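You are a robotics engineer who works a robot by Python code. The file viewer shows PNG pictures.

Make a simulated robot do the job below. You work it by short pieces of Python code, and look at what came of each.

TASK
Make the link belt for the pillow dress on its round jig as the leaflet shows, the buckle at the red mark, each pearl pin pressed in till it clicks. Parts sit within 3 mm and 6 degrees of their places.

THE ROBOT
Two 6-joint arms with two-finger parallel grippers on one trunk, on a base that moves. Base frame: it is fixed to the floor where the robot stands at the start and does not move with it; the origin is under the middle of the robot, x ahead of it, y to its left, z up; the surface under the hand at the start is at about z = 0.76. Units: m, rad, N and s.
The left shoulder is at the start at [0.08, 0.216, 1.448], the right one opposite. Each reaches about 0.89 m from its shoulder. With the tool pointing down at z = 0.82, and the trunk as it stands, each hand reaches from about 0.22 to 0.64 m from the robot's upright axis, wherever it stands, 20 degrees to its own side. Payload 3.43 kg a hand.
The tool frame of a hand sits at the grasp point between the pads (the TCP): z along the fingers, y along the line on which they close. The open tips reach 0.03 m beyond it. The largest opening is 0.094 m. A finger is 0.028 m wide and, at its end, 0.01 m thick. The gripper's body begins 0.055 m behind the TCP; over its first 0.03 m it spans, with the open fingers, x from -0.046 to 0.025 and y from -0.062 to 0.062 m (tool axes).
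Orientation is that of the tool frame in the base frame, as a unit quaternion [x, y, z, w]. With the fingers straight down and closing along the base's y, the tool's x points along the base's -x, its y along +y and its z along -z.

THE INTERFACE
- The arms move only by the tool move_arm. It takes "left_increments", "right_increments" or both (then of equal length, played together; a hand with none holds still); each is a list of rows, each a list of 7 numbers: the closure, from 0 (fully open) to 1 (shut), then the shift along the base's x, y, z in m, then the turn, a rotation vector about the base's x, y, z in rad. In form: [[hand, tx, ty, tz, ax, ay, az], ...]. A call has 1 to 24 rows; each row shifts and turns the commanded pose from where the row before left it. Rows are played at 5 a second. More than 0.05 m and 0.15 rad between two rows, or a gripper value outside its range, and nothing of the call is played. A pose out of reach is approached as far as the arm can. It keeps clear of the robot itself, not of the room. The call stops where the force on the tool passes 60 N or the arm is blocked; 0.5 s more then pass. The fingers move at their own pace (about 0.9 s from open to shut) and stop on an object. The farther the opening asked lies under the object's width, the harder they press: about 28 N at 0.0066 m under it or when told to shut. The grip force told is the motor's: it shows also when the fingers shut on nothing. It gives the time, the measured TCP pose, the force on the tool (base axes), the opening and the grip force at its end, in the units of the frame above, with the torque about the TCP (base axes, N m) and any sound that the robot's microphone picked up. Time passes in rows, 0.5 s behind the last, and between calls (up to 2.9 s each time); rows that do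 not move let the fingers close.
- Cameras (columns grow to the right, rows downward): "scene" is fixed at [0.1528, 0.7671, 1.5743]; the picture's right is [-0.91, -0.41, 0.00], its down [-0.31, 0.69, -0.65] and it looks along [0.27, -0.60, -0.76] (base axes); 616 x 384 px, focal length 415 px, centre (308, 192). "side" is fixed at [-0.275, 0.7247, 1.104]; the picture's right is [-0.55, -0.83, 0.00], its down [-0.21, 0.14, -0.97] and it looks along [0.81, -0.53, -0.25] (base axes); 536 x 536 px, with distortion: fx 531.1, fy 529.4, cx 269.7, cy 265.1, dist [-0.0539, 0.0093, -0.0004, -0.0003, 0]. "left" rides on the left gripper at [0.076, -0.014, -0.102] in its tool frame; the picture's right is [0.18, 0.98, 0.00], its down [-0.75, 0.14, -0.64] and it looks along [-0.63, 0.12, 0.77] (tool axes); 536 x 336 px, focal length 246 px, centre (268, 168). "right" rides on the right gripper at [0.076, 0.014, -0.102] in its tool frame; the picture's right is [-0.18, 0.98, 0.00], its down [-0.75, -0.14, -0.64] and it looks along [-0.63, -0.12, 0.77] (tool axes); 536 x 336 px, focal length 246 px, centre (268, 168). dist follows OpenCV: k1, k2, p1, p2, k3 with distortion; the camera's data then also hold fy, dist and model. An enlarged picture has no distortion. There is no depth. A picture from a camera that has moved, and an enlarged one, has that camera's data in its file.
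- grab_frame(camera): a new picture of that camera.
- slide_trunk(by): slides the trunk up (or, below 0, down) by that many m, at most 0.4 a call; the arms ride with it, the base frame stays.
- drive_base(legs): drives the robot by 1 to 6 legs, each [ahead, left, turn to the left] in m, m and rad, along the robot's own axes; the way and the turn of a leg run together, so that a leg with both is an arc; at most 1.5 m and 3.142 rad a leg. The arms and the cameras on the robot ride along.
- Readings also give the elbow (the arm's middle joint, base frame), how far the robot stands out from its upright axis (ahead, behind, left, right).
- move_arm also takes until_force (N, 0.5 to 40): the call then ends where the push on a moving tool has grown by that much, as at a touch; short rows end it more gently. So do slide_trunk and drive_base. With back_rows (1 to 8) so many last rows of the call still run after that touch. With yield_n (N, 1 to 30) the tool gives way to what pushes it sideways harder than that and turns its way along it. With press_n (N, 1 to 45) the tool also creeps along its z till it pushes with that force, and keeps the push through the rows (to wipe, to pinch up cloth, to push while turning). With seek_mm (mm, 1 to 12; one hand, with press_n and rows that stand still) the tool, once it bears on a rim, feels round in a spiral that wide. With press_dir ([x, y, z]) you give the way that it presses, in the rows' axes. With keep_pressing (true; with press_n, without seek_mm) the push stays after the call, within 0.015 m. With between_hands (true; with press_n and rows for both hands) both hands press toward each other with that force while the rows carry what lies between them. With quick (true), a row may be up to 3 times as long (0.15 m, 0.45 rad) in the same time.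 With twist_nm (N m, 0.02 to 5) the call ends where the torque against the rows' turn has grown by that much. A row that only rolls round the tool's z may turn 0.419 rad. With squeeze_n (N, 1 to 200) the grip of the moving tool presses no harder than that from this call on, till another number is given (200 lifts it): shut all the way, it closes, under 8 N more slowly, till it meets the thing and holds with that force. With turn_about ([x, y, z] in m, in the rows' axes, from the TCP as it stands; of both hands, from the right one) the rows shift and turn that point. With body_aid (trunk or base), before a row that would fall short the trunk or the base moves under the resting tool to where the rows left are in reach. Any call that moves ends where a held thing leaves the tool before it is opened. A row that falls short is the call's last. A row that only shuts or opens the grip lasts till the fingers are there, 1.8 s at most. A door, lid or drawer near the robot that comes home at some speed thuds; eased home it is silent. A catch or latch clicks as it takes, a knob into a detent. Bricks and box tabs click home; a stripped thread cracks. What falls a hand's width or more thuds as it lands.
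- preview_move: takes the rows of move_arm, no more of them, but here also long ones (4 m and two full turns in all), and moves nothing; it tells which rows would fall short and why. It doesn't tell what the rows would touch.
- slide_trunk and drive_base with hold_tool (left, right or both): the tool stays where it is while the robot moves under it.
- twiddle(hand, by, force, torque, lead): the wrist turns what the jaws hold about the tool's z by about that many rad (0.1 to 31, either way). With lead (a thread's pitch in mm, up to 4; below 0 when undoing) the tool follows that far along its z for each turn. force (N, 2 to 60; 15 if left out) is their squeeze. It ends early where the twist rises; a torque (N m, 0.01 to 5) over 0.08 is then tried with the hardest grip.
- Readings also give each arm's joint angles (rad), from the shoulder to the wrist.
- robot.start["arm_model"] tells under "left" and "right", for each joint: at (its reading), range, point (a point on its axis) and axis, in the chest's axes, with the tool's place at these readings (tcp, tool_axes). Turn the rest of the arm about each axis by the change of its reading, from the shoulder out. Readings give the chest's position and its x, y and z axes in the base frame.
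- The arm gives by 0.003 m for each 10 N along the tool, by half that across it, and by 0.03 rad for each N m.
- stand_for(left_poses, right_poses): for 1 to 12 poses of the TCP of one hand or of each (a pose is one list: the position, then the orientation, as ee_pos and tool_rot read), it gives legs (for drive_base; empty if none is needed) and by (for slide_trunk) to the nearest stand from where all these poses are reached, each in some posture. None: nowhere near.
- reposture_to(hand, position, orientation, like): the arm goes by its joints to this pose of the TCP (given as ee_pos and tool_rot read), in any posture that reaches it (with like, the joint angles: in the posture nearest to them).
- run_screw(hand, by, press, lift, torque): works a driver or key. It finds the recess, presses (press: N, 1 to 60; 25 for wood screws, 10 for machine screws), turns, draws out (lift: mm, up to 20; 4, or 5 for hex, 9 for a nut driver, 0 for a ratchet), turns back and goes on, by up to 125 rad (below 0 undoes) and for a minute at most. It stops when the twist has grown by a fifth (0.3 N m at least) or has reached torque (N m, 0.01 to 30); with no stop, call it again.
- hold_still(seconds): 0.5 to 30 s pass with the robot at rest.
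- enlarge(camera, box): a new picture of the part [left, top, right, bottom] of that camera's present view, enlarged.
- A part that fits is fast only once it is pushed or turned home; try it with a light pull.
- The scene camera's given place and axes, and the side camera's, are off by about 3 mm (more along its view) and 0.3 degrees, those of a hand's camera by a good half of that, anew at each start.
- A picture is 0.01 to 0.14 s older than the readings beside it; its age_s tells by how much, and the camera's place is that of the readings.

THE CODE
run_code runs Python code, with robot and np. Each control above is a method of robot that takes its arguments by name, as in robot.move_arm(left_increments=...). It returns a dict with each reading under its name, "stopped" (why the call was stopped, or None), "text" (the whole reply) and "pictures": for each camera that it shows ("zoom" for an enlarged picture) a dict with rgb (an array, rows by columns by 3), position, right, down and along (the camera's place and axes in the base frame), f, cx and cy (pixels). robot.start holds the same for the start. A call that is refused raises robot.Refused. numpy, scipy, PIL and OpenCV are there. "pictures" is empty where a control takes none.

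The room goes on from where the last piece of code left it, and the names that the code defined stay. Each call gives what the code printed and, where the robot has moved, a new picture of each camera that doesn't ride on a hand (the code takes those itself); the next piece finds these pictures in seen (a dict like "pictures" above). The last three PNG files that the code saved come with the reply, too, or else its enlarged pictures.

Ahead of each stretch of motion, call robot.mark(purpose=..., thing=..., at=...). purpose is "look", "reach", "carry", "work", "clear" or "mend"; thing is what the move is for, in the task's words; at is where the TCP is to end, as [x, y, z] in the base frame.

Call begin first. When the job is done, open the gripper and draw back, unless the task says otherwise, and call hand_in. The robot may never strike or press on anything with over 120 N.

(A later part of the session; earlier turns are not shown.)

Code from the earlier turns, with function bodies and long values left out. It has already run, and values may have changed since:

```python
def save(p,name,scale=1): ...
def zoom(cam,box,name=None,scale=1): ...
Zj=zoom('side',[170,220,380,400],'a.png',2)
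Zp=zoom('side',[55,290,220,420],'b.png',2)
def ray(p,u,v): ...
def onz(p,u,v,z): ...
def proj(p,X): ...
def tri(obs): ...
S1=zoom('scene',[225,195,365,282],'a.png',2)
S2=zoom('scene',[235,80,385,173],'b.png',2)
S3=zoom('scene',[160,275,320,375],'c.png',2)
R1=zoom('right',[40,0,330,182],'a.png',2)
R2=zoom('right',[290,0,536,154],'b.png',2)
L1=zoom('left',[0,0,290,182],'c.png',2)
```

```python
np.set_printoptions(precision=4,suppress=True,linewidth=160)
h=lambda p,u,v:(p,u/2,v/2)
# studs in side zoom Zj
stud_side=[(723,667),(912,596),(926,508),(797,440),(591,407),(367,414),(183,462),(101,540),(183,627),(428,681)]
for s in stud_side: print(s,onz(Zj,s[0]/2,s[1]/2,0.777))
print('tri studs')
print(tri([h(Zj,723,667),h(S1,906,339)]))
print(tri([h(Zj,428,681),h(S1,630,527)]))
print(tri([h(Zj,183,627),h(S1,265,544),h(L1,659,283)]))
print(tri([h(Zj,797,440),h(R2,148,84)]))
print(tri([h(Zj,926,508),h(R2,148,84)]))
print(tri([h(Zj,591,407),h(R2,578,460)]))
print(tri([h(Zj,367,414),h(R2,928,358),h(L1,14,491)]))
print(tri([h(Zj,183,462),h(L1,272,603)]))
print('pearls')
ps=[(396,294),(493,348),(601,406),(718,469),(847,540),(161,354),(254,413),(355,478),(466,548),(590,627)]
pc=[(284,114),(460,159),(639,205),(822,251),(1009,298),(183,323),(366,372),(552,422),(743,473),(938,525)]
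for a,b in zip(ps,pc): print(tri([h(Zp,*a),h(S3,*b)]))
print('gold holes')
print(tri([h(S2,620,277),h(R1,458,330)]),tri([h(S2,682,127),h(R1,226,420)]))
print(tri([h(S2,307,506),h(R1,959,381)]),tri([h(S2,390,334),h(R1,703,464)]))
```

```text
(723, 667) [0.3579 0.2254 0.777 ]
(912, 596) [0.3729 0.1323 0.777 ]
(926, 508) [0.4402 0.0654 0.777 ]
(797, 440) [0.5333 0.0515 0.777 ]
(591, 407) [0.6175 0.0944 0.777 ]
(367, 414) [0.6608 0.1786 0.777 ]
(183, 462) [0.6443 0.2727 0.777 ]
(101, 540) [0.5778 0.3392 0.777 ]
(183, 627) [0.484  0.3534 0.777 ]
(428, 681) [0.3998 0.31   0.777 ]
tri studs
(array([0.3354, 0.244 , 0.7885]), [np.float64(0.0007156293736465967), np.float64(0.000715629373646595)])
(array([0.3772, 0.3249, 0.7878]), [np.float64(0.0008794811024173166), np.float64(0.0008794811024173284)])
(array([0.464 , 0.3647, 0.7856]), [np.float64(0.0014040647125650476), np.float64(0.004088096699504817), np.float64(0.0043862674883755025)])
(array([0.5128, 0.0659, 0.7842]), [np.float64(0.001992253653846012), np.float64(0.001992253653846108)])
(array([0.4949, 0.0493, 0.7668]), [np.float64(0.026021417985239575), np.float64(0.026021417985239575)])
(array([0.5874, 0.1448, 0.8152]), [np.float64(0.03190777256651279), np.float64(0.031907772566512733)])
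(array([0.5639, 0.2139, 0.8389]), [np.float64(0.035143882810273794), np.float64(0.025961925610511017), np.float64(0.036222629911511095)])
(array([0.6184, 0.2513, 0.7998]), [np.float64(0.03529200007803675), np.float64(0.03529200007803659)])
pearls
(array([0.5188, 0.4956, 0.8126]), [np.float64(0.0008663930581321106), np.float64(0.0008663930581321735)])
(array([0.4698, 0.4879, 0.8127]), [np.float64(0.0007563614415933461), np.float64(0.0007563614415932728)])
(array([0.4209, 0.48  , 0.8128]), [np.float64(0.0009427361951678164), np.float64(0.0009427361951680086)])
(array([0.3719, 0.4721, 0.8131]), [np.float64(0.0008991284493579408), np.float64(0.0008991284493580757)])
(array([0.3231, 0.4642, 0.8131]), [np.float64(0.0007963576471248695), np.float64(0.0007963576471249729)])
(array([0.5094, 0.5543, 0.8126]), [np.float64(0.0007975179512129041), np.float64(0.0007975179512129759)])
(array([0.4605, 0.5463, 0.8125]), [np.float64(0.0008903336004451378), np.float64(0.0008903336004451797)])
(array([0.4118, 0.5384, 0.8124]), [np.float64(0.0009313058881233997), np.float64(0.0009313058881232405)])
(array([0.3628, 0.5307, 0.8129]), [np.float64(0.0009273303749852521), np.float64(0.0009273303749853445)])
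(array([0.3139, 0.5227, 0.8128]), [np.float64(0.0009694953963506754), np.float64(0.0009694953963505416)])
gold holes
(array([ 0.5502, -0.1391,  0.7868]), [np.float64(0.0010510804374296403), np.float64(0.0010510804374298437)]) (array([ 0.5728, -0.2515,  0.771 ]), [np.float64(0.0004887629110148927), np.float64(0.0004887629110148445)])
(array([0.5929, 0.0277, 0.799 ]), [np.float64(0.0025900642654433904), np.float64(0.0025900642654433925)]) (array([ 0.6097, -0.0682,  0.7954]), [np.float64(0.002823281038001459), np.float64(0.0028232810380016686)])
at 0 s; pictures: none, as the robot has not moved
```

```python
z=0.787
for s in stud_side: print(s,onz(Zj,s[0]/2,s[1]/2,z))
for s in [(148,84),(307,372),(578,460),(928,358)]: print('R2',s,onz(R2,s[0]/2,s[1]/2,z))
for s in [(659,283),(14,491),(272,603)]: print('L1',s,onz(L1,s[0]/2,s[1]/2,z))
for s in [(906,339),(630,527),(265,544)]: print('S1',s,onz(S1,s[0]/2,s[1]/2,z))
z=0.803
for s in [(458,330),(226,420),(959,381),(703,464),(659,642),(469,16)]: print('R1',s,onz(R1,s[0]/2,s[1]/2,z))
for s in [(620,277),(682,127),(307,506),(390,334),(249,215),(327,70),(1004,341),(1050,185),(713,580),(777,401)]: print('S2',s,onz(S2,s[0]/2,s[1]/2,z))
```

```text
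(723, 667) [0.3385 0.2407 0.787 ]
(912, 596) [0.3531 0.1504 0.787 ]
(926, 508) [0.4184 0.0856 0.787 ]
(797, 440) [0.5085 0.072  0.787 ]
(591, 407) [0.5902 0.1137 0.787 ]
(367, 414) [0.6322 0.1953 0.787 ]
(183, 462) [0.6162 0.2865 0.787 ]
(101, 540) [0.5517 0.351  0.787 ]
(183, 627) [0.4608 0.3647 0.787 ]
(428, 681) [0.3792 0.3227 0.787 ]
R2 (148, 84) [0.5109 0.064  0.787 ]
R2 (307, 372) [0.5919 0.1061 0.787 ]
R2 (578, 460) [0.6351 0.1887 0.787 ]
R2 (928, 358) [0.6204 0.2803 0.787 ]
L1 (659, 283) [0.4681 0.3651 0.787 ]
L1 (14, 491) [0.5973 0.1153 0.787 ]
L1 (272, 603) [0.6387 0.1964 0.787 ]
S1 (906, 339) [0.336  0.2438 0.787 ]
S1 (630, 527) [0.3776 0.3254 0.787 ]
S1 (265, 544) [0.4592 0.3672 0.787 ]
R1 (458, 330) [ 0.5461 -0.1308  0.803 ]
R1 (226, 420) [ 0.5613 -0.2248  0.803 ]
R1 (959, 381) [0.5938 0.0278 0.803 ]
R1 (703, 464) [ 0.6088 -0.0663  0.803 ]
R1 (659, 642) [ 0.6877 -0.1085  0.803 ]
R1 (469, 16) [ 0.4667 -0.0893  0.803 ]
S2 (620, 277) [ 0.541  -0.1205  0.803 ]
S2 (682, 127) [ 0.5556 -0.2109  0.803 ]
S2 (307, 506) [0.5877 0.0324 0.803 ]
S2 (390, 334) [ 0.602  -0.0588  0.803 ]
S2 (249, 215) [ 0.6786 -0.0981  0.803 ]
S2 (327, 70) [ 0.6931 -0.1888  0.803 ]
S2 (1004, 341) [ 0.4039 -0.143   0.803 ]
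S2 (1050, 185) [ 0.4183 -0.2337  0.803 ]
S2 (713, 580) [0.4501 0.0101 0.803 ]
S2 (777, 401) [ 0.4645 -0.081   0.803 ]
at 0 s; pictures: none, as the robot has not moved
```

```python
from scipy.spatial.transform import Rotation as Rot
for c in ['left','right','scene','side']:
    p=robot.start['pictures'][c]; print(c,{k:v for k,v in p.items() if k!='rgb'})
r=robot.grab_frame(camera='right'); print({k:v for k,v in r.items() if k!='pictures'}); print({k:v for k,v in r['pictures']['right'].items() if k!='rgb'})
print([m for m in dir(robot) if not m.startswith('_')])
```

```text
left {'position': array([0.3419, 0.453 , 1.0897]), 'right': array([-0.1858,  0.9826, -0.0008]), 'down': array([0.7532, 0.143 , 0.642 ]), 'along': array([ 0.631 ,  0.1187, -0.7667]), 'f': 246.1, 'cx': 268.0, 'cy': 168.0, 'age_s': 0.048}
right {'position': array([0.4539, 0.0139, 1.0907]), 'right': array([ 0.1842,  0.9829, -0.0001]), 'down': array([ 0.7541, -0.1413,  0.6414]), 'along': array([ 0.6304, -0.1182, -0.7672]), 'f': 246.1, 'cx': 268.0, 'cy': 168.0, 'age_s': 0.025}
scene {'position': array([0.1528, 0.7671, 1.5743]), 'right': array([-0.9132, -0.4076,  0.    ]), 'down': array([-0.3087,  0.6917, -0.6529]), 'along': array([ 0.2661, -0.5962, -0.7575]), 'f': 414.9, 'cx': 308.0, 'cy': 192.0, 'age_s': 0.067}
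side {'position': array([-0.275 ,  0.7247,  1.104 ]), 'right': array([-0.5505, -0.8348,  0.    ]), 'down': array([-0.2091,  0.1379, -0.9681]), 'along': array([ 0.8082, -0.533 , -0.2505]), 'f': 531.1, 'cx': 269.7, 'cy': 265.1, 'fy': 529.4, 'dist': array([-0.0539,  0.0093, -0.0004, -0.0003,  0.    ]), 'model': 'radial', 'age_s': 0.117}
{'stopped': None, 'text': 'taken', 'taken': ''}
{'position': array([0.4539, 0.0139, 1.0907]), 'right': array([ 0.1842,  0.9829, -0.0001]), 'down': array([ 0.7541, -0.1413,  0.6414]), 'along': array([ 0.6304, -0.1182, -0.7672]), 'f': 246.1, 'cx': 268.0, 'cy': 168.0, 'age_s': 0.025}
['Refused', 'start']
at 0 s; pictures: none, as the robot has not moved
```

```python
from scipy.optimize import least_squares
Zk=zoom('side',[280,230,480,330])
D=np.pi/180
# paint corners: (pic,cam,k,end(+1 ccw),outer?,u,v) in 2x px
paint=[]
def addp(p,cam,k,end,inn,out):
    paint.append((p,cam,k,end,0,inn[0]/2,inn[1]/2)); paint.append((p,cam,k,end,1,out[0]/2,out[1]/2))
for a in [(0,1,(892,110),(926,111)),(0,-1,(842,279),(873,292)),(-1,1,(808,322),(834,341)),(-1,-1,(628,443),(642,468)),(-2,1,(567,463),(575,491)),(-2,-1,(329,473),(324,502)),(-3,1,(268,459),(253,487))]: addp(S1,'scene',*a)
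for a in [(3,-1,(257,80),(219,100)),(3,1,(354,282),(328,308)),(4,-1,(396,318),(374,344)),(4,1,(578,377),(565,408)),(5,-1,(637,375),(628,406)),(5,1,(877,304),(878,332)),(6,-1,(947,264),(956,289))]: addp(R2,'right',*a)
for a in [(-2,1,(461,50),(484,33)),(-2,-1,(577,254),(605,251)),(-3,1,(591,306),(620,309)),(5,-1,(289,562),(293,578)),(4,1,(244,550),(246,565)),(4,-1,(73,475),(65,487)),(3,1,(20,442),(9,450))]: addp(L1,'left',*a)
for a in [(0,-1,(711,643),(722,651)),(-1,1,(663,650),(670,660)),(-1,-1,(471,659),(469,669)),(-2,1,(418,655),(411,664)),(-2,-1,(262,621),(244,628)),(-3,1,(230,606),(208,612)),(-3,-1,(176,551),(149,552)),(-4,1,(178,533),(151,533)),(-4,-1,(222,483),(201,480)),(5,1,(249,470),(231,466)),(5,-1,(371,438),(362,433)),(4,1,(412,434),(406,429)),(4,-1,(560,428),(563,422)),(3,1,(602,431),(609,425)),(3,-1,(735,452),(751,448)),(2,1,(773,463),(792,460)),(2,-1,(850,508),(875,507)),(1,1,(865,524),(891,524)),(1,-1,(851,580),(876,584))]: addp(Zj,'side',*a)
pts={} # name -> list of (pic,cam,u,v)
def addo(n,p,cam,u,v): pts.setdefault(n,[]).append((p,cam,u/2,v/2))
for i,(a,b) in enumerate(zip(ps,pc)): addo('P%d'%i,Zp,'side',*a); addo('P%d'%i,S3,'scene',*b)
for i,a in zip([3,2,1,0],[(1027,65),(1018,256),(1012,408),(1006,530)]): addo('P%d'%i,L1,'left',*a)
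# gold holes: near row N0..N4 (from robot outward), far row F0..F4 ; a = +y end, b = -y end
for n,a in dict(F2a=(620,277),F2b=(682,127),N3a=(307,506),N3b=(390,334),F4a=(249,215),F4b=(327,70),F0a=(1004,341),F0b=(1050,185),N1a=(713,580),N1b=(777,401)).items(): addo('G'+n,S2,'scene',*a)
for n,a in dict(F2a=(458,330),F2b=(226,420),N3a=(959,381),N3b=(703,464),F4a=(659,642),N1b=(469,16)).items(): addo('G'+n,R1,'right',*a)
for n,a in dict(F2a=(548,449),F2b=(672,414),N3a=(195,478),N3b=(341,440),F4a=(296,395),F4b=(421,364),F0a=(847,515),F0b=(967,474),N1a=(473,548),N1b=(616,505)).items(): addo('G'+n,Zk,'side',*a)
cams=['scene','side','left','right']
def corr(p,c):
    # c: 6 numbers in the camera's own axes (shift m, turn rad)
    M=np.stack([p['right'],p['down'],p['along']],1); U,_,Vt=np.linalg.svd(M); M=U@Vt
    M2=M@Rot.from_rotvec(c[3:]).as_matrix()
    q=dict(p); q['position']=p['position']+M@c[:3]; q['right'],q['down'],q['along']=M2.T
    return q
names=list(pts)
def unpack(x):
    C={c:x[6*i:6*i+6] for i,c in enumerate(cams)}; J=x[24:31]; zz=x[31:33]; XY=x[33:].reshape(-1,2)
    P={n:np.r_[XY[i],zz[0] if n[0]=='P' else zz[1]] for i,n in enumerate(names)}
    return C,J,P
def res(x):
    C,J,P=unpack(x); out=[]
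    for p,cam,k,end,o,u,v in paint:
        a=J[3]+k*36*D+end*J[6]; rr=J[5] if o else J[4]
        out+=list((proj(corr(p,C[cam]),[J[0]+rr*np.cos(a),J[1]+rr*np.sin(a),J[2]])-[u,v])/0.6)
    for n in names:
        for p,cam,u,v in pts[n]: out+=list((proj(corr(p,C[cam]),P[n])-[u,v])/0.6)
    for c in cams:
        s=1 if c in('scene','side') else 0.55
        out+=list(C[c]/(s*np.array([.002,.002,.004,.2*D,.2*D,.2*D])))
    return np.array(out)
x0=np.r_[np.zeros(24),0.487,0.218,0.78,189*D,0.122,0.13,14*D,0.812,0.805,np.concatenate([onz(pts[n][0][0],*pts[n][0][2:],0.81)[:2] for n in names])]
s=least_squares(res,x0,x_scale='jac',loss='soft_l1'); C,J,P=unpack(s.x)
print(np.sqrt(np.mean(res(s.x)**2)))
for c in cams: print(c,C[c][:3]*1000,C[c][3:]/D)
print(J, J[3]/D,J[6]/D)
for n in names: print(n,P[n])
for n in ['F0','F2','F4','N1','N3']:
    d=P['G'+n+'a']-P['G'+n+'b']; print(n,np.linalg.norm(d),np.arctan2(d[1],d[0])/D,(P['G'+n+'a']+P['G'+n+'b'])/2)
print(np.round(res(s.x),1))
```

```text
0.8356742093106528
scene [-1.4917 -0.8798 -4.117 ] [ 0.3052 -0.0669 -0.0126]
side [ 0.2697  0.1541 -4.0341] [0.014  0.0611 0.035 ]
left [-1.2247 -0.7765 -5.07  ] [ 0.1443 -0.0509  0.273 ]
right [1.4486 0.0831 3.8125] [-0.0212  0.054  -0.064 ]
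[0.4897 0.2133 0.7824 3.3007 0.1249 0.1339 0.2438] 189.11446418890398 13.97103223020344
P0 [0.526  0.4926 0.81  ]
P1 [0.4765 0.4848 0.81  ]
P2 [0.427  0.4768 0.81  ]
P3 [0.3775 0.4689 0.81  ]
P4 [0.3283 0.4608 0.81  ]
P5 [0.5163 0.5522 0.81  ]
P6 [0.4668 0.5441 0.81  ]
P7 [0.4175 0.5362 0.81  ]
P8 [0.3682 0.5282 0.81  ]
P9 [0.3187 0.5202 0.81  ]
GF2a [ 0.5466 -0.1257  0.808 ]
GF2b [ 0.5616 -0.2172  0.808 ]
GN3a [0.5929 0.0285 0.808 ]
GN3b [ 0.6076 -0.0631  0.808 ]
GF4a [ 0.6848 -0.1036  0.808 ]
GF4b [ 0.7001 -0.195   0.808 ]
GF0a [ 0.4087 -0.1481  0.808 ]
GF0b [ 0.4233 -0.2399  0.808 ]
GN1a [0.4547 0.0061 0.808 ]
GN1b [ 0.4694 -0.0854  0.808 ]
F0 0.09293407106255971 99.03514465086647 [ 0.416 -0.194  0.808]
F2 0.0926835223261868 99.25930123394065 [ 0.5541 -0.1714  0.808 ]
F4 0.0927051226314927 99.48227021705281 [ 0.6924 -0.1493  0.808 ]
N1 0.09270297381098622 99.10423962503256 [ 0.4621 -0.0397  0.808 ]
N3 0.09279641146605458 99.09669679124218 [ 0.6002 -0.0173  0.808 ]
[ 1.2  0.2 -0.3 -0.3 -0.1 -0.4 -1.3 -0.3 -0.7  1.   0.4 -1.   0.7 -0.4  0.9  0.8 -1.6 -0.1 -0.5  0.   2.2  0.2 -1.3  0.3 -0.5 -0.4  0.2 -0.6 -0.3  0.4  1.1
 -2.3  0.  -0.4 -0.6 -0.2  0.2  0.1 -1.5  1.4  0.   0.3 -0.4 -0.8  1.8  0.5  0.7 -0.6 -1.5  0.2 -0.5 -0.5  1.8 -0.1 -0.3  0.4  0.3  0.4 -1.5 -0.9  0.7 -0.3
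 -0.4  1.1  0.4 -0.2 -1.6 -0.7  1.1 -0.5  1.4 -0.1 -0.3  0.1 -0.4  0.9 -0.8 -1.  -1.3 -0.6  1.1 -0.9  0.3  1.3 -2.  -1.2  1.6 -0.2 -2.2  0.1  1.5  0.   1.4
 -0.6 -0.3  0.   0.7 -0.7 -0.6  0.4  0.1 -0.5 -2.1 -0.2 -0.   0.3 -0.8  0.4 -1.3 -0.2 -0.1  0.3 -2.7  1.2 -1.2  1.5  2.2 -0.2  2.9 -0.3  1.7  0.3  1.5  0.3
  0.1  0.7 -0.5 -0.  -0.4 -0.5 -1.3 -1.4 -0.3  0.3 -0.8 -0.1  0.2 -0.1 -1.3 -0.4  2.5  0.8  1.  -0.  -1.5  0.  -3.5 -1.1  2.5  0.4  1.1  0.  -0.5 -0.  -1.7
 -0.3  0.6  0.6  0.7  0.6  0.1  0.   0.2 -0.1  0.4  0.5  0.3 -0.2 -0.3  0.2  0.1 -0.1 -0.1  0.1  0.3 -0.3  0.3  0.3 -0.   0.9  0.2  0.2 -0.4  0.4  0.3  0.1
 -0.3  0.1  0.4 -0.1 -0.2  0.3  0.1 -0.2 -0.   0.1 -0.1 -0.7  0.3  0.1  0.1  0.1 -0.1  0.  -0.1 -0.1  0.1 -0.  -0.3 -0.   0.1  0.   0.5  0.5 -0.1 -0.  -0.
  0.   0.   0.4  0.3 -0.  -0.   0.1 -0.3 -0.1 -0.1  0.6 -0.3  0.2  0.1  0.2  0.8 -0.1  0.9  0.5  0.1 -0.8 -0.2  0.1  0.3 -0.1 -0.  -0.   0.   0.   0.4 -0.1
 -0.4 -0.3  0.1 -0.3 -0.2  0.9 -0.1  0.3  0.2  0.1  0.8 -0.8 -0.7 -0.4 -1.   1.5 -0.3 -0.1  0.1  0.1 -1.   0.1  0.3  0.2 -1.1 -0.7 -2.3  1.3 -0.5  2.5  1.3
  0.1  1.7 -0.2  0.5 -0.6]
at 0 s; pictures: 020_zoom.png
```

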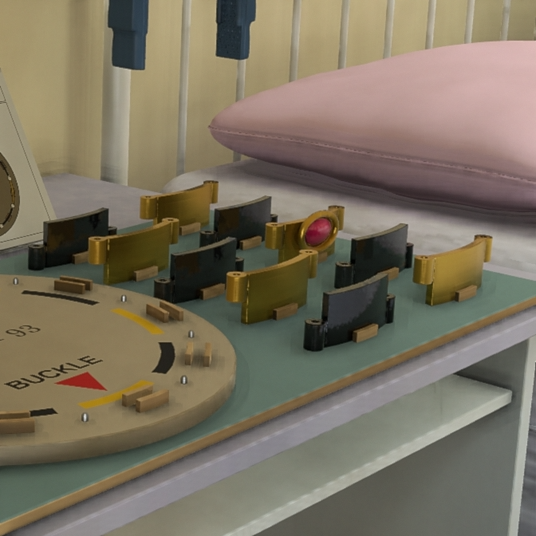

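```python
CAM={c:C[c].copy() for c in cams}
def zoomc(cam,box,name=None,scale=2):
    p=zoom(cam,box,name,scale); q=corr(p,CAM[cam]); q['raw']=p; q['cam']=cam; return q
A1=zoomc('side',[385,270,445,330],'a.png')
A2=zoomc('side',[290,305,350,365],'b.png')
A3=zoomc('side',[125,345,215,435],'c.png')
```

```text
at 0 s; pictures: a.png, b.png, c.png
```

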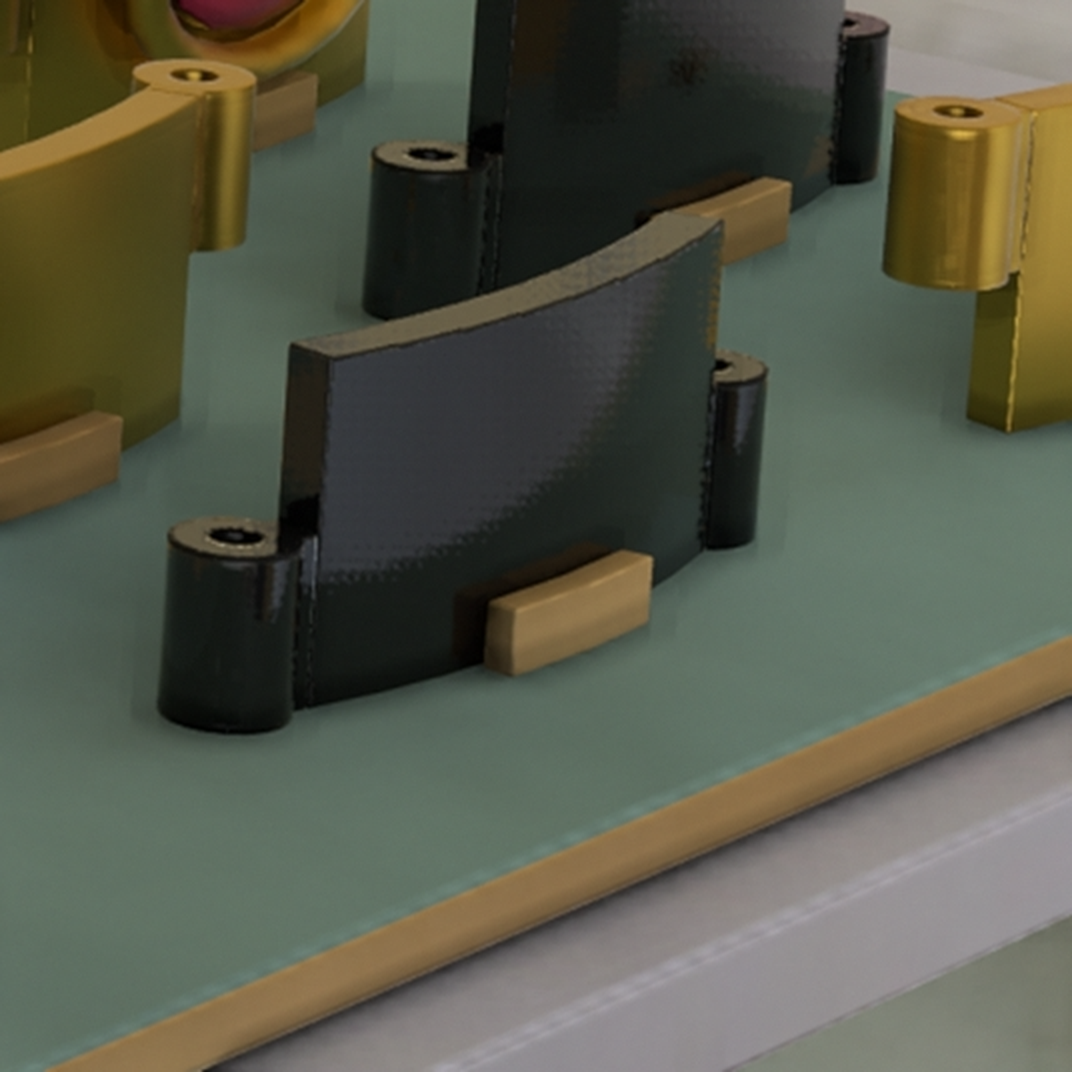

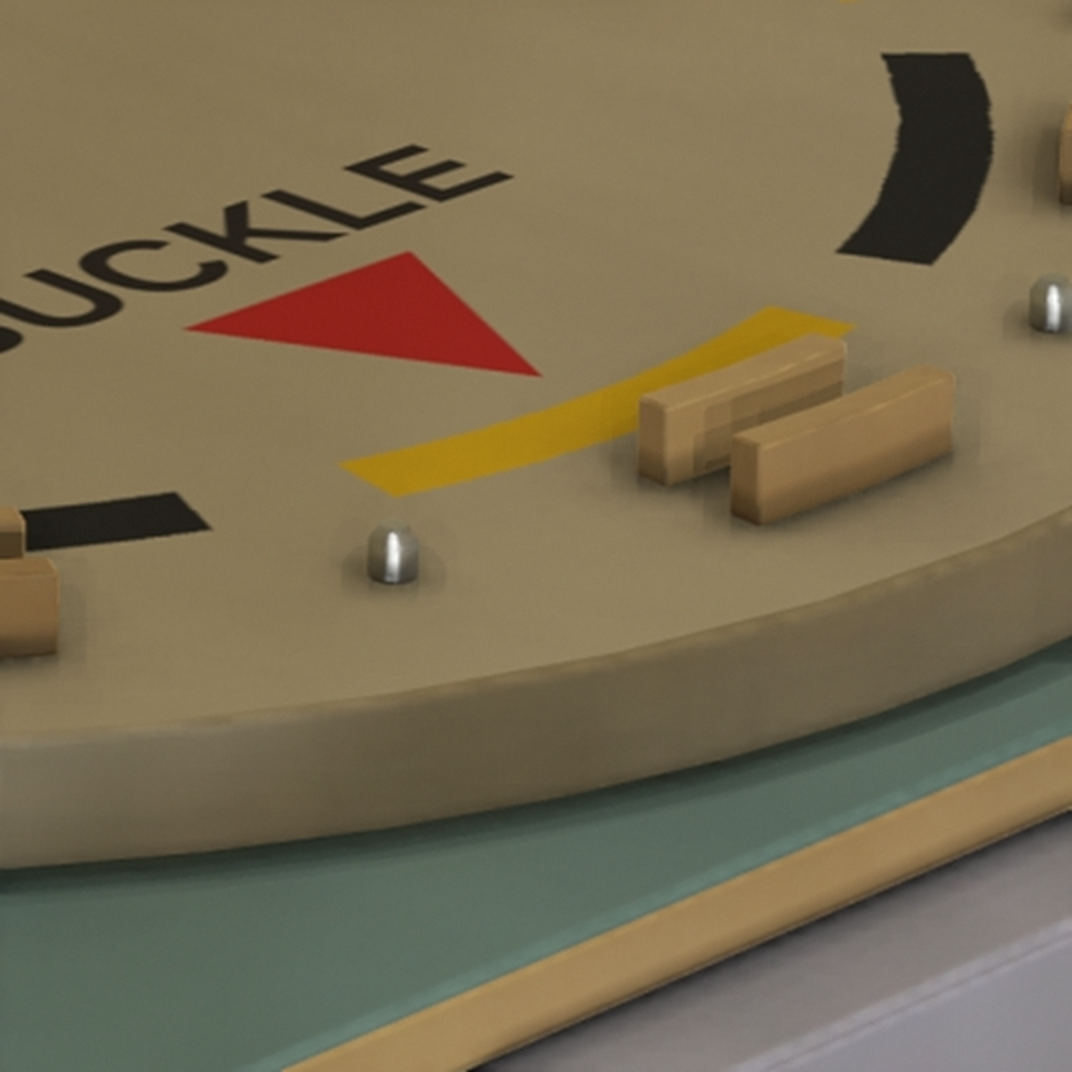

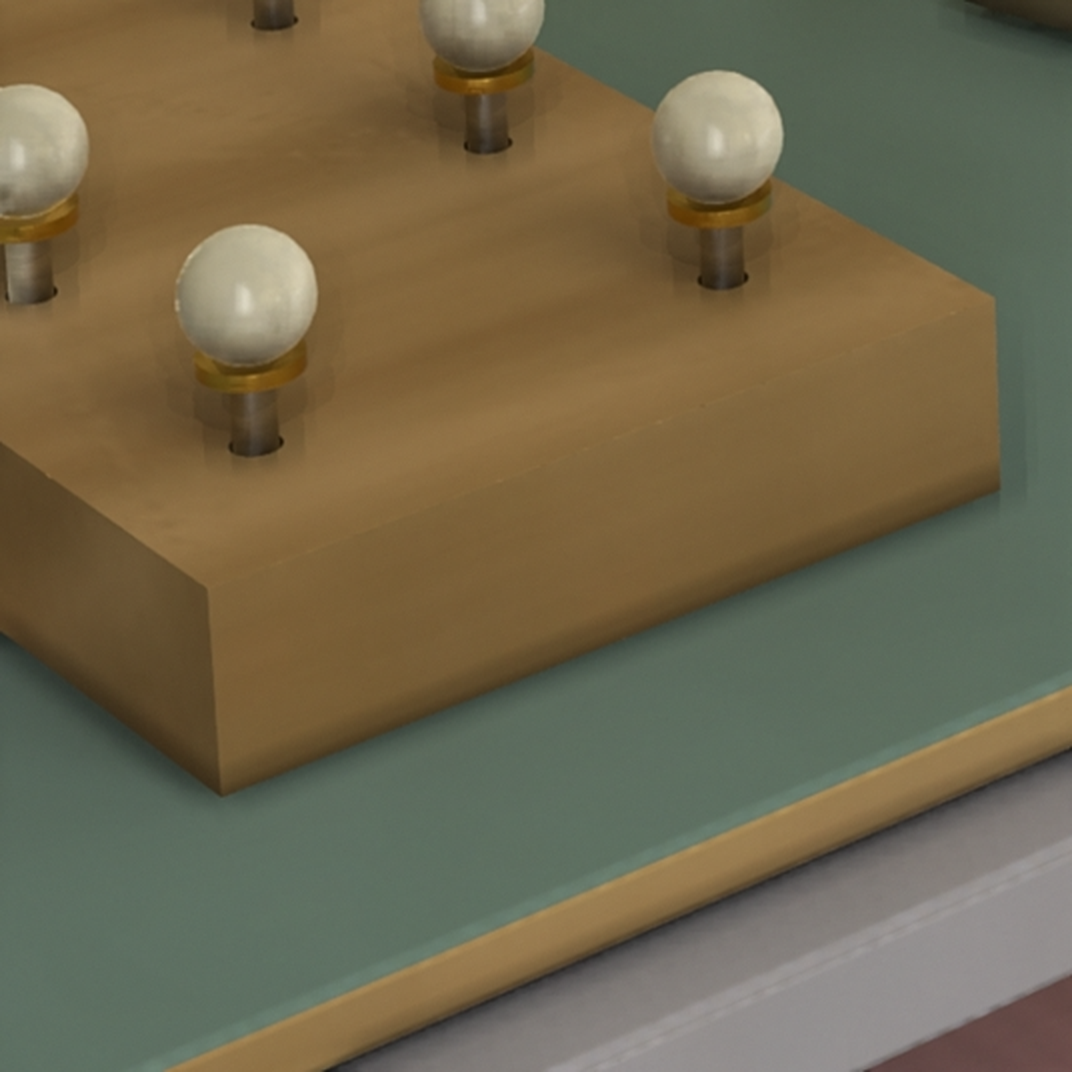

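```python
def zat(p,u,v,xy):
    o,d=ray(p,u,v); t=np.dot(np.array(xy)-o[:2],d[:2])/np.dot(d[:2],d[:2]); X=o+t*d; return X
def mmpp(p,X): return np.dot(np.array(X)-p['position'],p['along'])/p['f']/2*1000
YAW=9.11*D; ex=np.array([np.cos(YAW),np.sin(YAW)]); ey=np.array([-ex[1],ex[0]])
N1=np.array([0.4621,-0.0397]); F0=np.array([0.416,-0.194])
RACK={}
for i in range(5): RACK['N%d'%i]=N1+(i-1)*0.07*ex; RACK['F%d'%i]=F0+i*0.07*ex
print(RACK)
ka=RACK['N0']+0.04635*ey
print('black knuckle top',zat(A1,236/2,536/2,ka),'bottom',zat(A1,225/2,709/2,ka), mmpp(A1,np.r_[ka,0.78]),'dia',136*mmpp(A1,np.r_[ka,0.78]),'hole',58*mmpp(A1,np.r_[ka,0.78]))
for n,(u,v) in dict(plate_out_top=(329,359),plate_in_top=(290,344),far_out=(725,221),far_in=(664,210)).items(): print(n,onz(A1,u/2,v/2,0.808))
print('block',onz(A1,513/2,674/2,0.768),onz(A1,485/2,663/2,0.768),onz(A1,649/2,622/2,0.768),zat(A1,514/2,607/2,onz(A1,513/2,674/2,0.768)[:2]))
kg=RACK['F0']+0.04635*ey
print('gold top',zat(A1,958/2,111/2,kg),'bottom',zat(A1,946/2,271/2,kg))
JC=J[:2].copy(); ZJ=J[2]
a=J[3]-18*D; st=JC+0.15*np.array([np.cos(a),np.sin(a)])
print('stud',st,zat(A2,393/2,574/2,st),zat(A2,393/2,524/2,st),52*mmpp(A2,np.r_[st,0.785]))
for u,v in [(638,473),(666,486),(731,513),(761,525),(952,452)]:
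    X=onz(A2,u/2,v/2,ZJ); print(X,np.linalg.norm(X[:2]-JC),(np.arctan2(*(X[:2]-JC)[::-1])%(2*np.pi))/D, )
print('block top',zat(A2,761/2,444/2,onz(A2,761/2,525/2,ZJ)[:2]))
X=onz(A2,400/2,697/2,ZJ); print('rim',np.linalg.norm(X[:2]-JC),zat(A2,400/2,824/2,X[:2]))
p9=P['P9'][:2]; m=mmpp(A3,P['P9'])
print('pearl',zat(A3,246/2,295/2,p9),141*m,'collar',zat(A3,251/2,371/2,p9),111*m,'shaft',47*m,'hole',54*m,zat(A3,256/2,444/2,p9))
X=onz(A3,207/2,587/2,zat(A3,256/2,444/2,p9)[2]); print(X,zat(A3,222/2,796/2,X[:2]))
```

```text
{'N0': array([ 0.393 , -0.0508]), 'F0': array([ 0.416, -0.194]), 'N1': array([ 0.4621, -0.0397]), 'F1': array([ 0.4851, -0.1829]), 'N2': array([ 0.5312, -0.0286]), 'F2': array([ 0.5542, -0.1718]), 'N3': array([ 0.6003, -0.0175]), 'F3': array([ 0.6234, -0.1608]), 'N4': array([ 0.6695, -0.0065]), 'F4': array([ 0.6925, -0.1497])}
black knuckle top [ 0.3854 -0.0052  0.7883] bottom [ 0.3854 -0.0052  0.7686] 0.10793812598386189 dia 14.679585133805217 hole 6.26041130706399
plate_out_top [ 0.3811 -0.0131  0.808 ]
plate_in_top [ 0.3872 -0.0137  0.808 ]
far_out [ 0.3932 -0.0899  0.808 ]
far_in [ 0.4    -0.0877  0.808 ]
block [ 0.3774 -0.0415  0.768 ] [ 0.3816 -0.0417  0.768 ] [ 0.3811 -0.0677  0.768 ] [ 0.3777 -0.0412  0.7757]
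gold top [ 0.4086 -0.1483  0.8082] bottom [ 0.4085 -0.1484  0.7886]
stud [0.3415 0.2365] [0.3414 0.2363 0.7825] [0.3414 0.2364 0.7873] 4.657378535016816
[0.3484 0.2023 0.7824] 0.14173121759175253 184.45568196779098
[0.3445 0.2022 0.7824] 0.14564281125072157 184.37490367178805
[0.3361 0.2015 0.7824] 0.154061465649906 184.40539593719336
[0.3324 0.2011 0.7824] 0.15782534435422166 184.4466767030357
[0.3364 0.1747 0.7824] 0.15809305560051004 194.13621182697662
block top [0.3325 0.2012 0.7902]
rim 0.17505323605806664 [0.319  0.2526 0.7705]
pearl [0.3188 0.5203 0.8099] 15.142197388992006 collar [0.3188 0.5203 0.801 ] 11.920453263674558 shaft 5.047399129664003 hole 5.799139425571407 [0.3187 0.5202 0.7923]
[0.2912 0.5359 0.7923] [0.2911 0.5358 0.7683]
at 0 s; pictures: none, as the robot has not moved
```

```python
AM=robot.start['arm_model']
def fk(hand,q,chest=np.array([0,0,1.4477])):
    m=AM[hand]; R=np.eye(3); t=np.zeros(3); pts_=[]
    for i in range(7):
        ax=np.array(m['axis'][i],float); pt=np.array(m['point'][i],float)
        pts_.append(R@pt+t+chest)
        if np.linalg.norm(ax)<0.5: continue
        Ri=Rot.from_rotvec(ax/np.linalg.norm(ax)*(q[i]-m['at'][i])).as_matrix()
        t=t+R@(pt-Ri@pt); R=R@Ri
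    return R@np.array(m['tcp'])+t+chest, R@np.array(m['tool_axes']).T, pts_
R0=np.diag([-1.,1,-1])
def Rt(psi): return Rot.from_euler('z',psi).as_matrix()@R0
def ik(hand,X,psi,chest):
    m=AM[hand]; sh=np.array(m['point'][1])+chest; az=np.arctan2(X[1]-sh[1],X[0]-sh[0]); s=1 if hand=='left' else -1
    def f(v):
        q=[s*az,v[0],0,v[1],0,v[2],0]; p,R,_=fk(hand,q,chest)
        return np.r_[p-X,0.3*(R[:,2]-[0,0,-1])]
    lo=[m['range'][i][0] for i in (1,3,5)]; hi=[m['range'][i][1] for i in (1,3,5)]
    r=least_squares(f,[0.5,1.2,-1.6],bounds=(lo,hi)); v=r.x
    q=np.array([s*az,v[0],0,v[1],0,v[2],s*(psi-az)])
    return q,np.linalg.norm(r.fun),fk(hand,q,chest)[2][3]
def ring(k,r=0.15): a=J[3]+k*36*D; return JC+r*np.array([np.cos(a),np.sin(a)])
for cz in (1.4477,1.35,1.30,1.25,1.2):
    ch=np.array([0,0,cz]); print('chest',cz)
    for hand in ('left','right'):
        o=[]
        for n in RACK:
            e=[ik(hand,np.r_[RACK[n]-0.0073*ex,z],0,ch) for z in (0.815,0.88)]
            o.append(n+(':ok(%.1f)'%e[0][0][3] if max(e[0][1],e[1][1])<1e-3 else ':--'))
        for k in range(10):
            e=[ik(hand,np.r_[ring(k),z],0,ch) for z in (0.83,0.89)]
            o.append('k%d'%k+(':ok(%.1f)'%e[0][0][3] if max(e[0][1],e[1][1])<1e-3 else ':--'))
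        if hand=='left':
          for i in range(10):
            e=[ik(hand,np.r_[P['P%d'%i][:2],z],0,ch) for z in (0.83,0.9)]
            o.append('P%d'%i+(':ok' if max(e[0][1],e[1][1])<1e-3 else ':--'))
        print('  ',hand,' '.join(o))
```

```text
chest 1.4477
   left N0:ok(1.3) F0:ok(0.5) N1:ok(1.1) F1:-- N2:ok(0.7) F2:-- N3:-- F3:-- N4:-- F4:-- k0:ok(1.8) k1:ok(1.6) k2:ok(1.3) k3:ok(0.9) k4:-- k5:-- k6:ok(0.6) k7:ok(1.1) k8:ok(1.5) k9:ok(1.7) P0:ok P1:ok P2:ok P3:ok P4:ok P5:-- P6:ok P7:ok P8:ok P9:ok
   right N0:ok(1.5) F0:ok(1.5) N1:ok(1.2) F1:ok(1.3) N2:ok(0.9) F2:ok(1.0) N3:-- F3:-- N4:-- F4:-- k0:ok(1.0) k1:ok(1.2) k2:ok(1.0) k3:-- k4:-- k5:-- k6:-- k7:-- k8:-- k9:--
chest 1.35
   left N0:ok(1.6) F0:ok(1.1) N1:ok(1.4) F1:ok(0.8) N2:ok(1.2) F2:-- N3:ok(0.8) F3:-- N4:-- F4:-- k0:-- k1:-- k2:ok(1.6) k3:ok(1.3) k4:ok(1.0) k5:ok(0.9) k6:ok(1.1) k7:ok(1.5) k8:-- k9:-- P0:ok P1:ok P2:ok P3:-- P4:-- P5:ok P6:ok P7:ok P8:ok P9:--
   right N0:ok(1.8) F0:ok(1.9) N1:ok(1.6) F1:ok(1.6) N2:ok(1.3) F2:ok(1.4) N3:ok(0.9) F3:ok(1.0) N4:-- F4:-- k0:ok(1.4) k1:ok(1.5) k2:ok(1.4) k3:ok(0.9) k4:-- k5:-- k6:-- k7:-- k8:-- k9:ok(0.9)
chest 1.3
   left N0:-- F0:ok(1.2) N1:-- F1:ok(1.0) N2:ok(1.3) F2:ok(0.6) N3:ok(1.0) F3:-- N4:ok(0.2) F4:-- k0:-- k1:-- k2:-- k3:-- k4:ok(1.2) k5:ok(1.1) k6:ok(1.3) k7:-- k8:-- k9:-- P0:ok P1:-- P2:-- P3:-- P4:-- P5:ok P6:-- P7:-- P8:-- P9:--
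   right N0:-- F0:-- N1:-- F1:-- N2:-- F2:-- N3:ok(1.1) F3:ok(1.2) N4:ok(0.5) F4:ok(0.6) k0:-- k1:-- k2:-- k3:ok(1.1) k4:-- k5:-- k6:-- k7:-- k8:-- k9:ok(1.0)
chest 1.25
   left N0:-- F0:-- N1:-- F1:ok(1.2) N2:-- F2:ok(0.9) N3:ok(1.2) F3:-- N4:ok(0.7) F4:-- k0:-- k1:-- k2:-- k3:-- k4:-- k5:-- k6:-- k7:-- k8:-- k9:-- P0:-- P1:-- P2:-- P3:-- P4:-- P5:-- P6:-- P7:-- P8:-- P9:--
   right N0:-- F0:-- N1:-- F1:-- N2:-- F2:-- N3:-- F3:-- N4:ok(0.7) F4:ok(0.8) k0:-- k1:-- k2:-- k3:ok(1.2) k4:-- k5:-- k6:-- k7:-- k8:-- k9:ok(1.2)
chest 1.2
   left N0:-- F0:-- N1:-- F1:-- N2:-- F2:ok(1.0) N3:-- F3:ok(0.4) N4:ok(0.9) F4:-- k0:-- k1:-- k2:-- k3:-- k4:-- k5:-- k6:-- k7:-- k8:-- k9:-- P0:-- P1:-- P2:-- P3:-- P4:-- P5:-- P6:-- P7:-- P8:-- P9:--
   right N0:-- F0:-- N1:-- F1:-- N2:-- F2:-- N3:-- F3:-- N4:ok(0.9) F4:ok(1.0) k0:-- k1:-- k2:-- k3:-- k4:ok(0.6) k5:-- k6:-- k7:-- k8:ok(0.5) k9:--
at 0 s; pictures: none, as the robot has not moved
```

```python
for dz in np.arange(0.34,0.70,0.02):
    ok=[r for r in np.arange(0.1,0.72,0.005) if ik('left',np.array([0.0797+r,0.2155,1.4477-dz]),0,np.array([0,0,1.4477]))[1]<3e-4]
    print('dz %.2f'%dz, (round(min(ok),3),round(max(ok),3)) if ok else None)
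SC=corr(robot.start['pictures']['scene'],CAM['scene'])
B1=zoomc('scene',[290,190,616,384],'a.png')
B2=zoomc('scene',[60,20,400,240],'b.png')
```

```text
dz 0.34 (np.float64(0.585), np.float64(0.67))
dz 0.36 (np.float64(0.565), np.float64(0.665))
dz 0.38 (np.float64(0.545), np.float64(0.66))
dz 0.40 (np.float64(0.52), np.float64(0.655))
dz 0.42 (np.float64(0.485), np.float64(0.645))
dz 0.44 (np.float64(0.13), np.float64(0.64))
dz 0.46 (np.float64(0.1), np.float64(0.63))
dz 0.48 (np.float64(0.1), np.float64(0.625))
dz 0.50 (np.float64(0.1), np.float64(0.615))
dz 0.52 (np.float64(0.1), np.float64(0.605))
dz 0.54 (np.float64(0.1), np.float64(0.595))
dz 0.56 (np.float64(0.1), np.float64(0.58))
dz 0.58 (np.float64(0.1), np.float64(0.57))
dz 0.60 (np.float64(0.1), np.float64(0.555))
dz 0.62 (np.float64(0.1), np.float64(0.54))
dz 0.64 (np.float64(0.1), np.float64(0.525))
dz 0.66 (np.float64(0.1), np.float64(0.51))
dz 0.68 (np.float64(0.1), np.float64(0.49))
at 0 s; pictures: a.png, b.png
```

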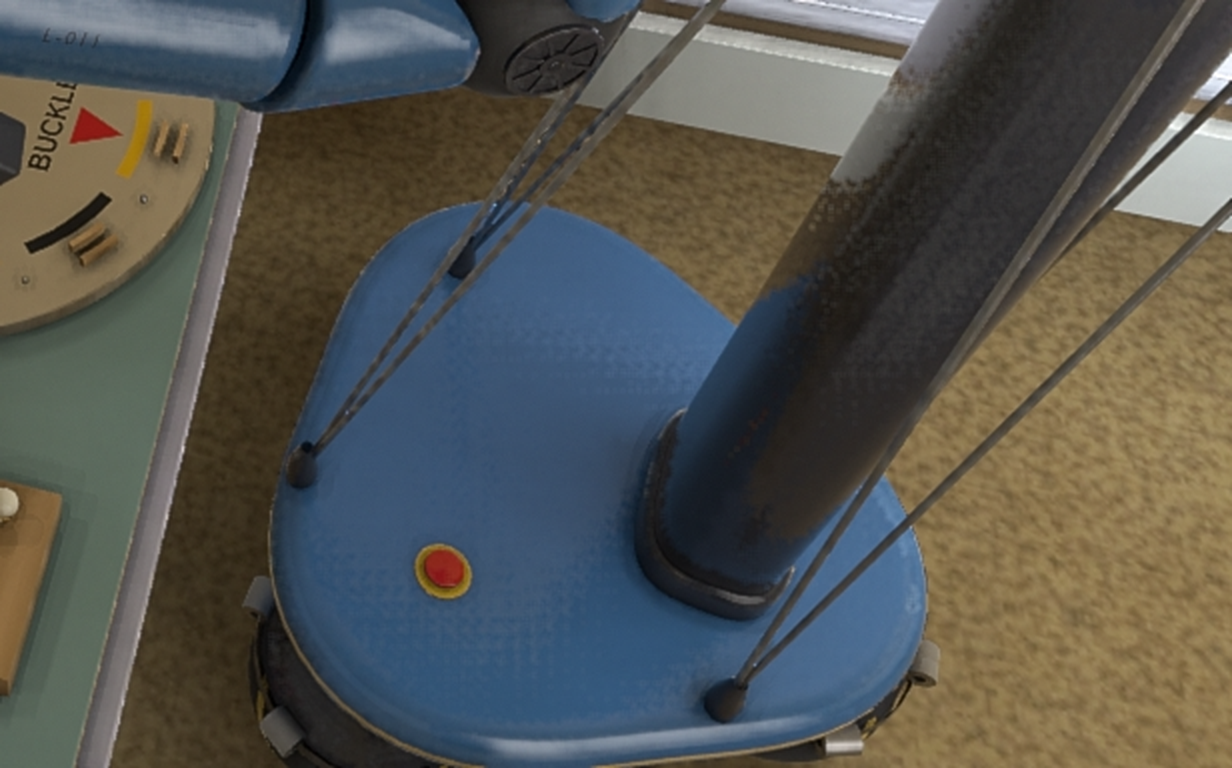

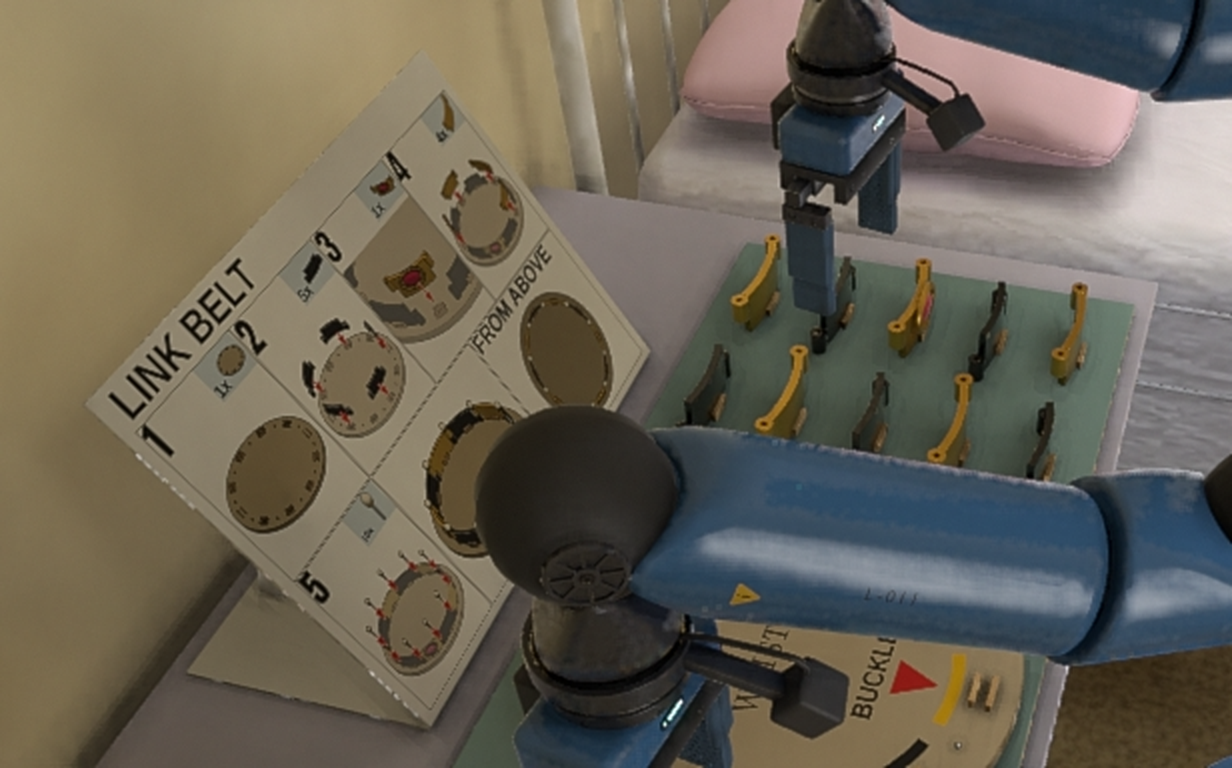

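```python
f=lambda v: np.r_[proj(B1,[v[0],v[1],v[2]])-[302/2,478/2],proj(B1,[v[0],-v[1],v[2]])-[462/2,270/2]]
r=least_squares(f,[0.2,0.15,0.25]); print('anchors',r.x,r.fun); zb=r.x[2]
for uv in [(268,530),(285,440),(310,380),(345,295),(400,225),(470,203),(540,207),(280,610),(330,690),(400,745),(928,590),(880,700)]:
    print(uv,onz(B1,uv[0]/2,uv[1]/2,zb-0.03))
for uv in [(245,600),(262,730),(250,660)]: print('wheel',uv,onz(B1,uv[0]/2,uv[1]/2,0.08))
for uv in [(260,115),(200,380),(112,760)]:
    X=onz(B1,uv[0]/2,uv[1]/2,0.76); print('table edge',X,X[:2]@ex)
for uv in [(430,727),(650,352)]:
    X=onz(B2,uv[0]/2,uv[1]/2,0.762); print('leaflet foot',X,X[:2]@ex,X[:2]@ey)
Z0=corr(zoom('side',[115,155,305,310]),CAM['side'])
print(tri([(B2,421/2,51/2),(Z0,421,66)]))
print(JC@ex,JC@ey)
```

```text
anchors [0.1852 0.1314 0.3068] [ 18.0802   6.4165 -20.1911  -7.1656]
(268, 530) [0.2304 0.1757 0.2768]
(285, 440) [0.2445 0.0893 0.2768]
(310, 380) [0.243  0.0224 0.2768]
(345, 295) [ 0.2411 -0.0787  0.2768]
(400, 225) [ 0.2156 -0.1792  0.2768]
(470, 203) [ 0.1586 -0.234   0.2768]
(540, 207) [ 0.0929 -0.258   0.2768]
(280, 610) [0.1981 0.2377 0.2768]
(330, 690) [0.1397 0.2832 0.2768]
(400, 745) [0.0761 0.3012 0.2768]
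(928, 590) [-0.2953 -0.0015  0.2768]
(880, 700) [-0.2672  0.1098  0.2768]
wheel (245, 600) [0.2389 0.1618 0.08  ]
wheel (262, 730) [0.1836 0.2693 0.08  ]
wheel (250, 660) [0.2151 0.214  0.08  ]
table edge [0.3022 0.1256 0.76  ] 0.3183197734052329
table edge [0.2682 0.326  0.76  ] 0.31645216812158633
table edge [0.2328 0.5401 0.76  ] 0.31539772535920046
leaflet foot [0.6872 0.3571 0.762 ] 0.7350659180865611 0.2437885601228748
leaflet foot [ 0.7536 -0.058   0.762 ] 0.7348881935010421 -0.17659334462361692
(array([ 0.9019, -0.0349,  1.0227]), [np.float64(0.0015907437155377243), np.float64(0.001590743715537874)])
0.5173070884575053 0.1330754645989861
at 0 s; pictures: 026_zoom.png
```

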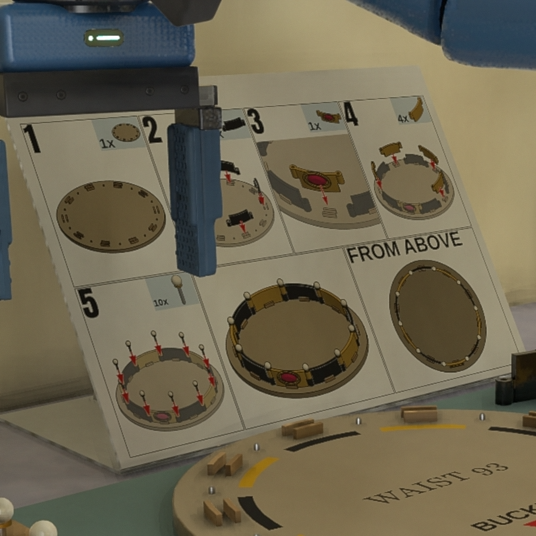

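```python
K1=zoomc('side',[375,252,415,292],'a.png')
K2=zoomc('right',[88,62,184,122],'b.png')
K3=zoomc('left',[330,0,536,250],'c.png')
```

```text
at 0 s; pictures: a.png, b.png, c.png
```

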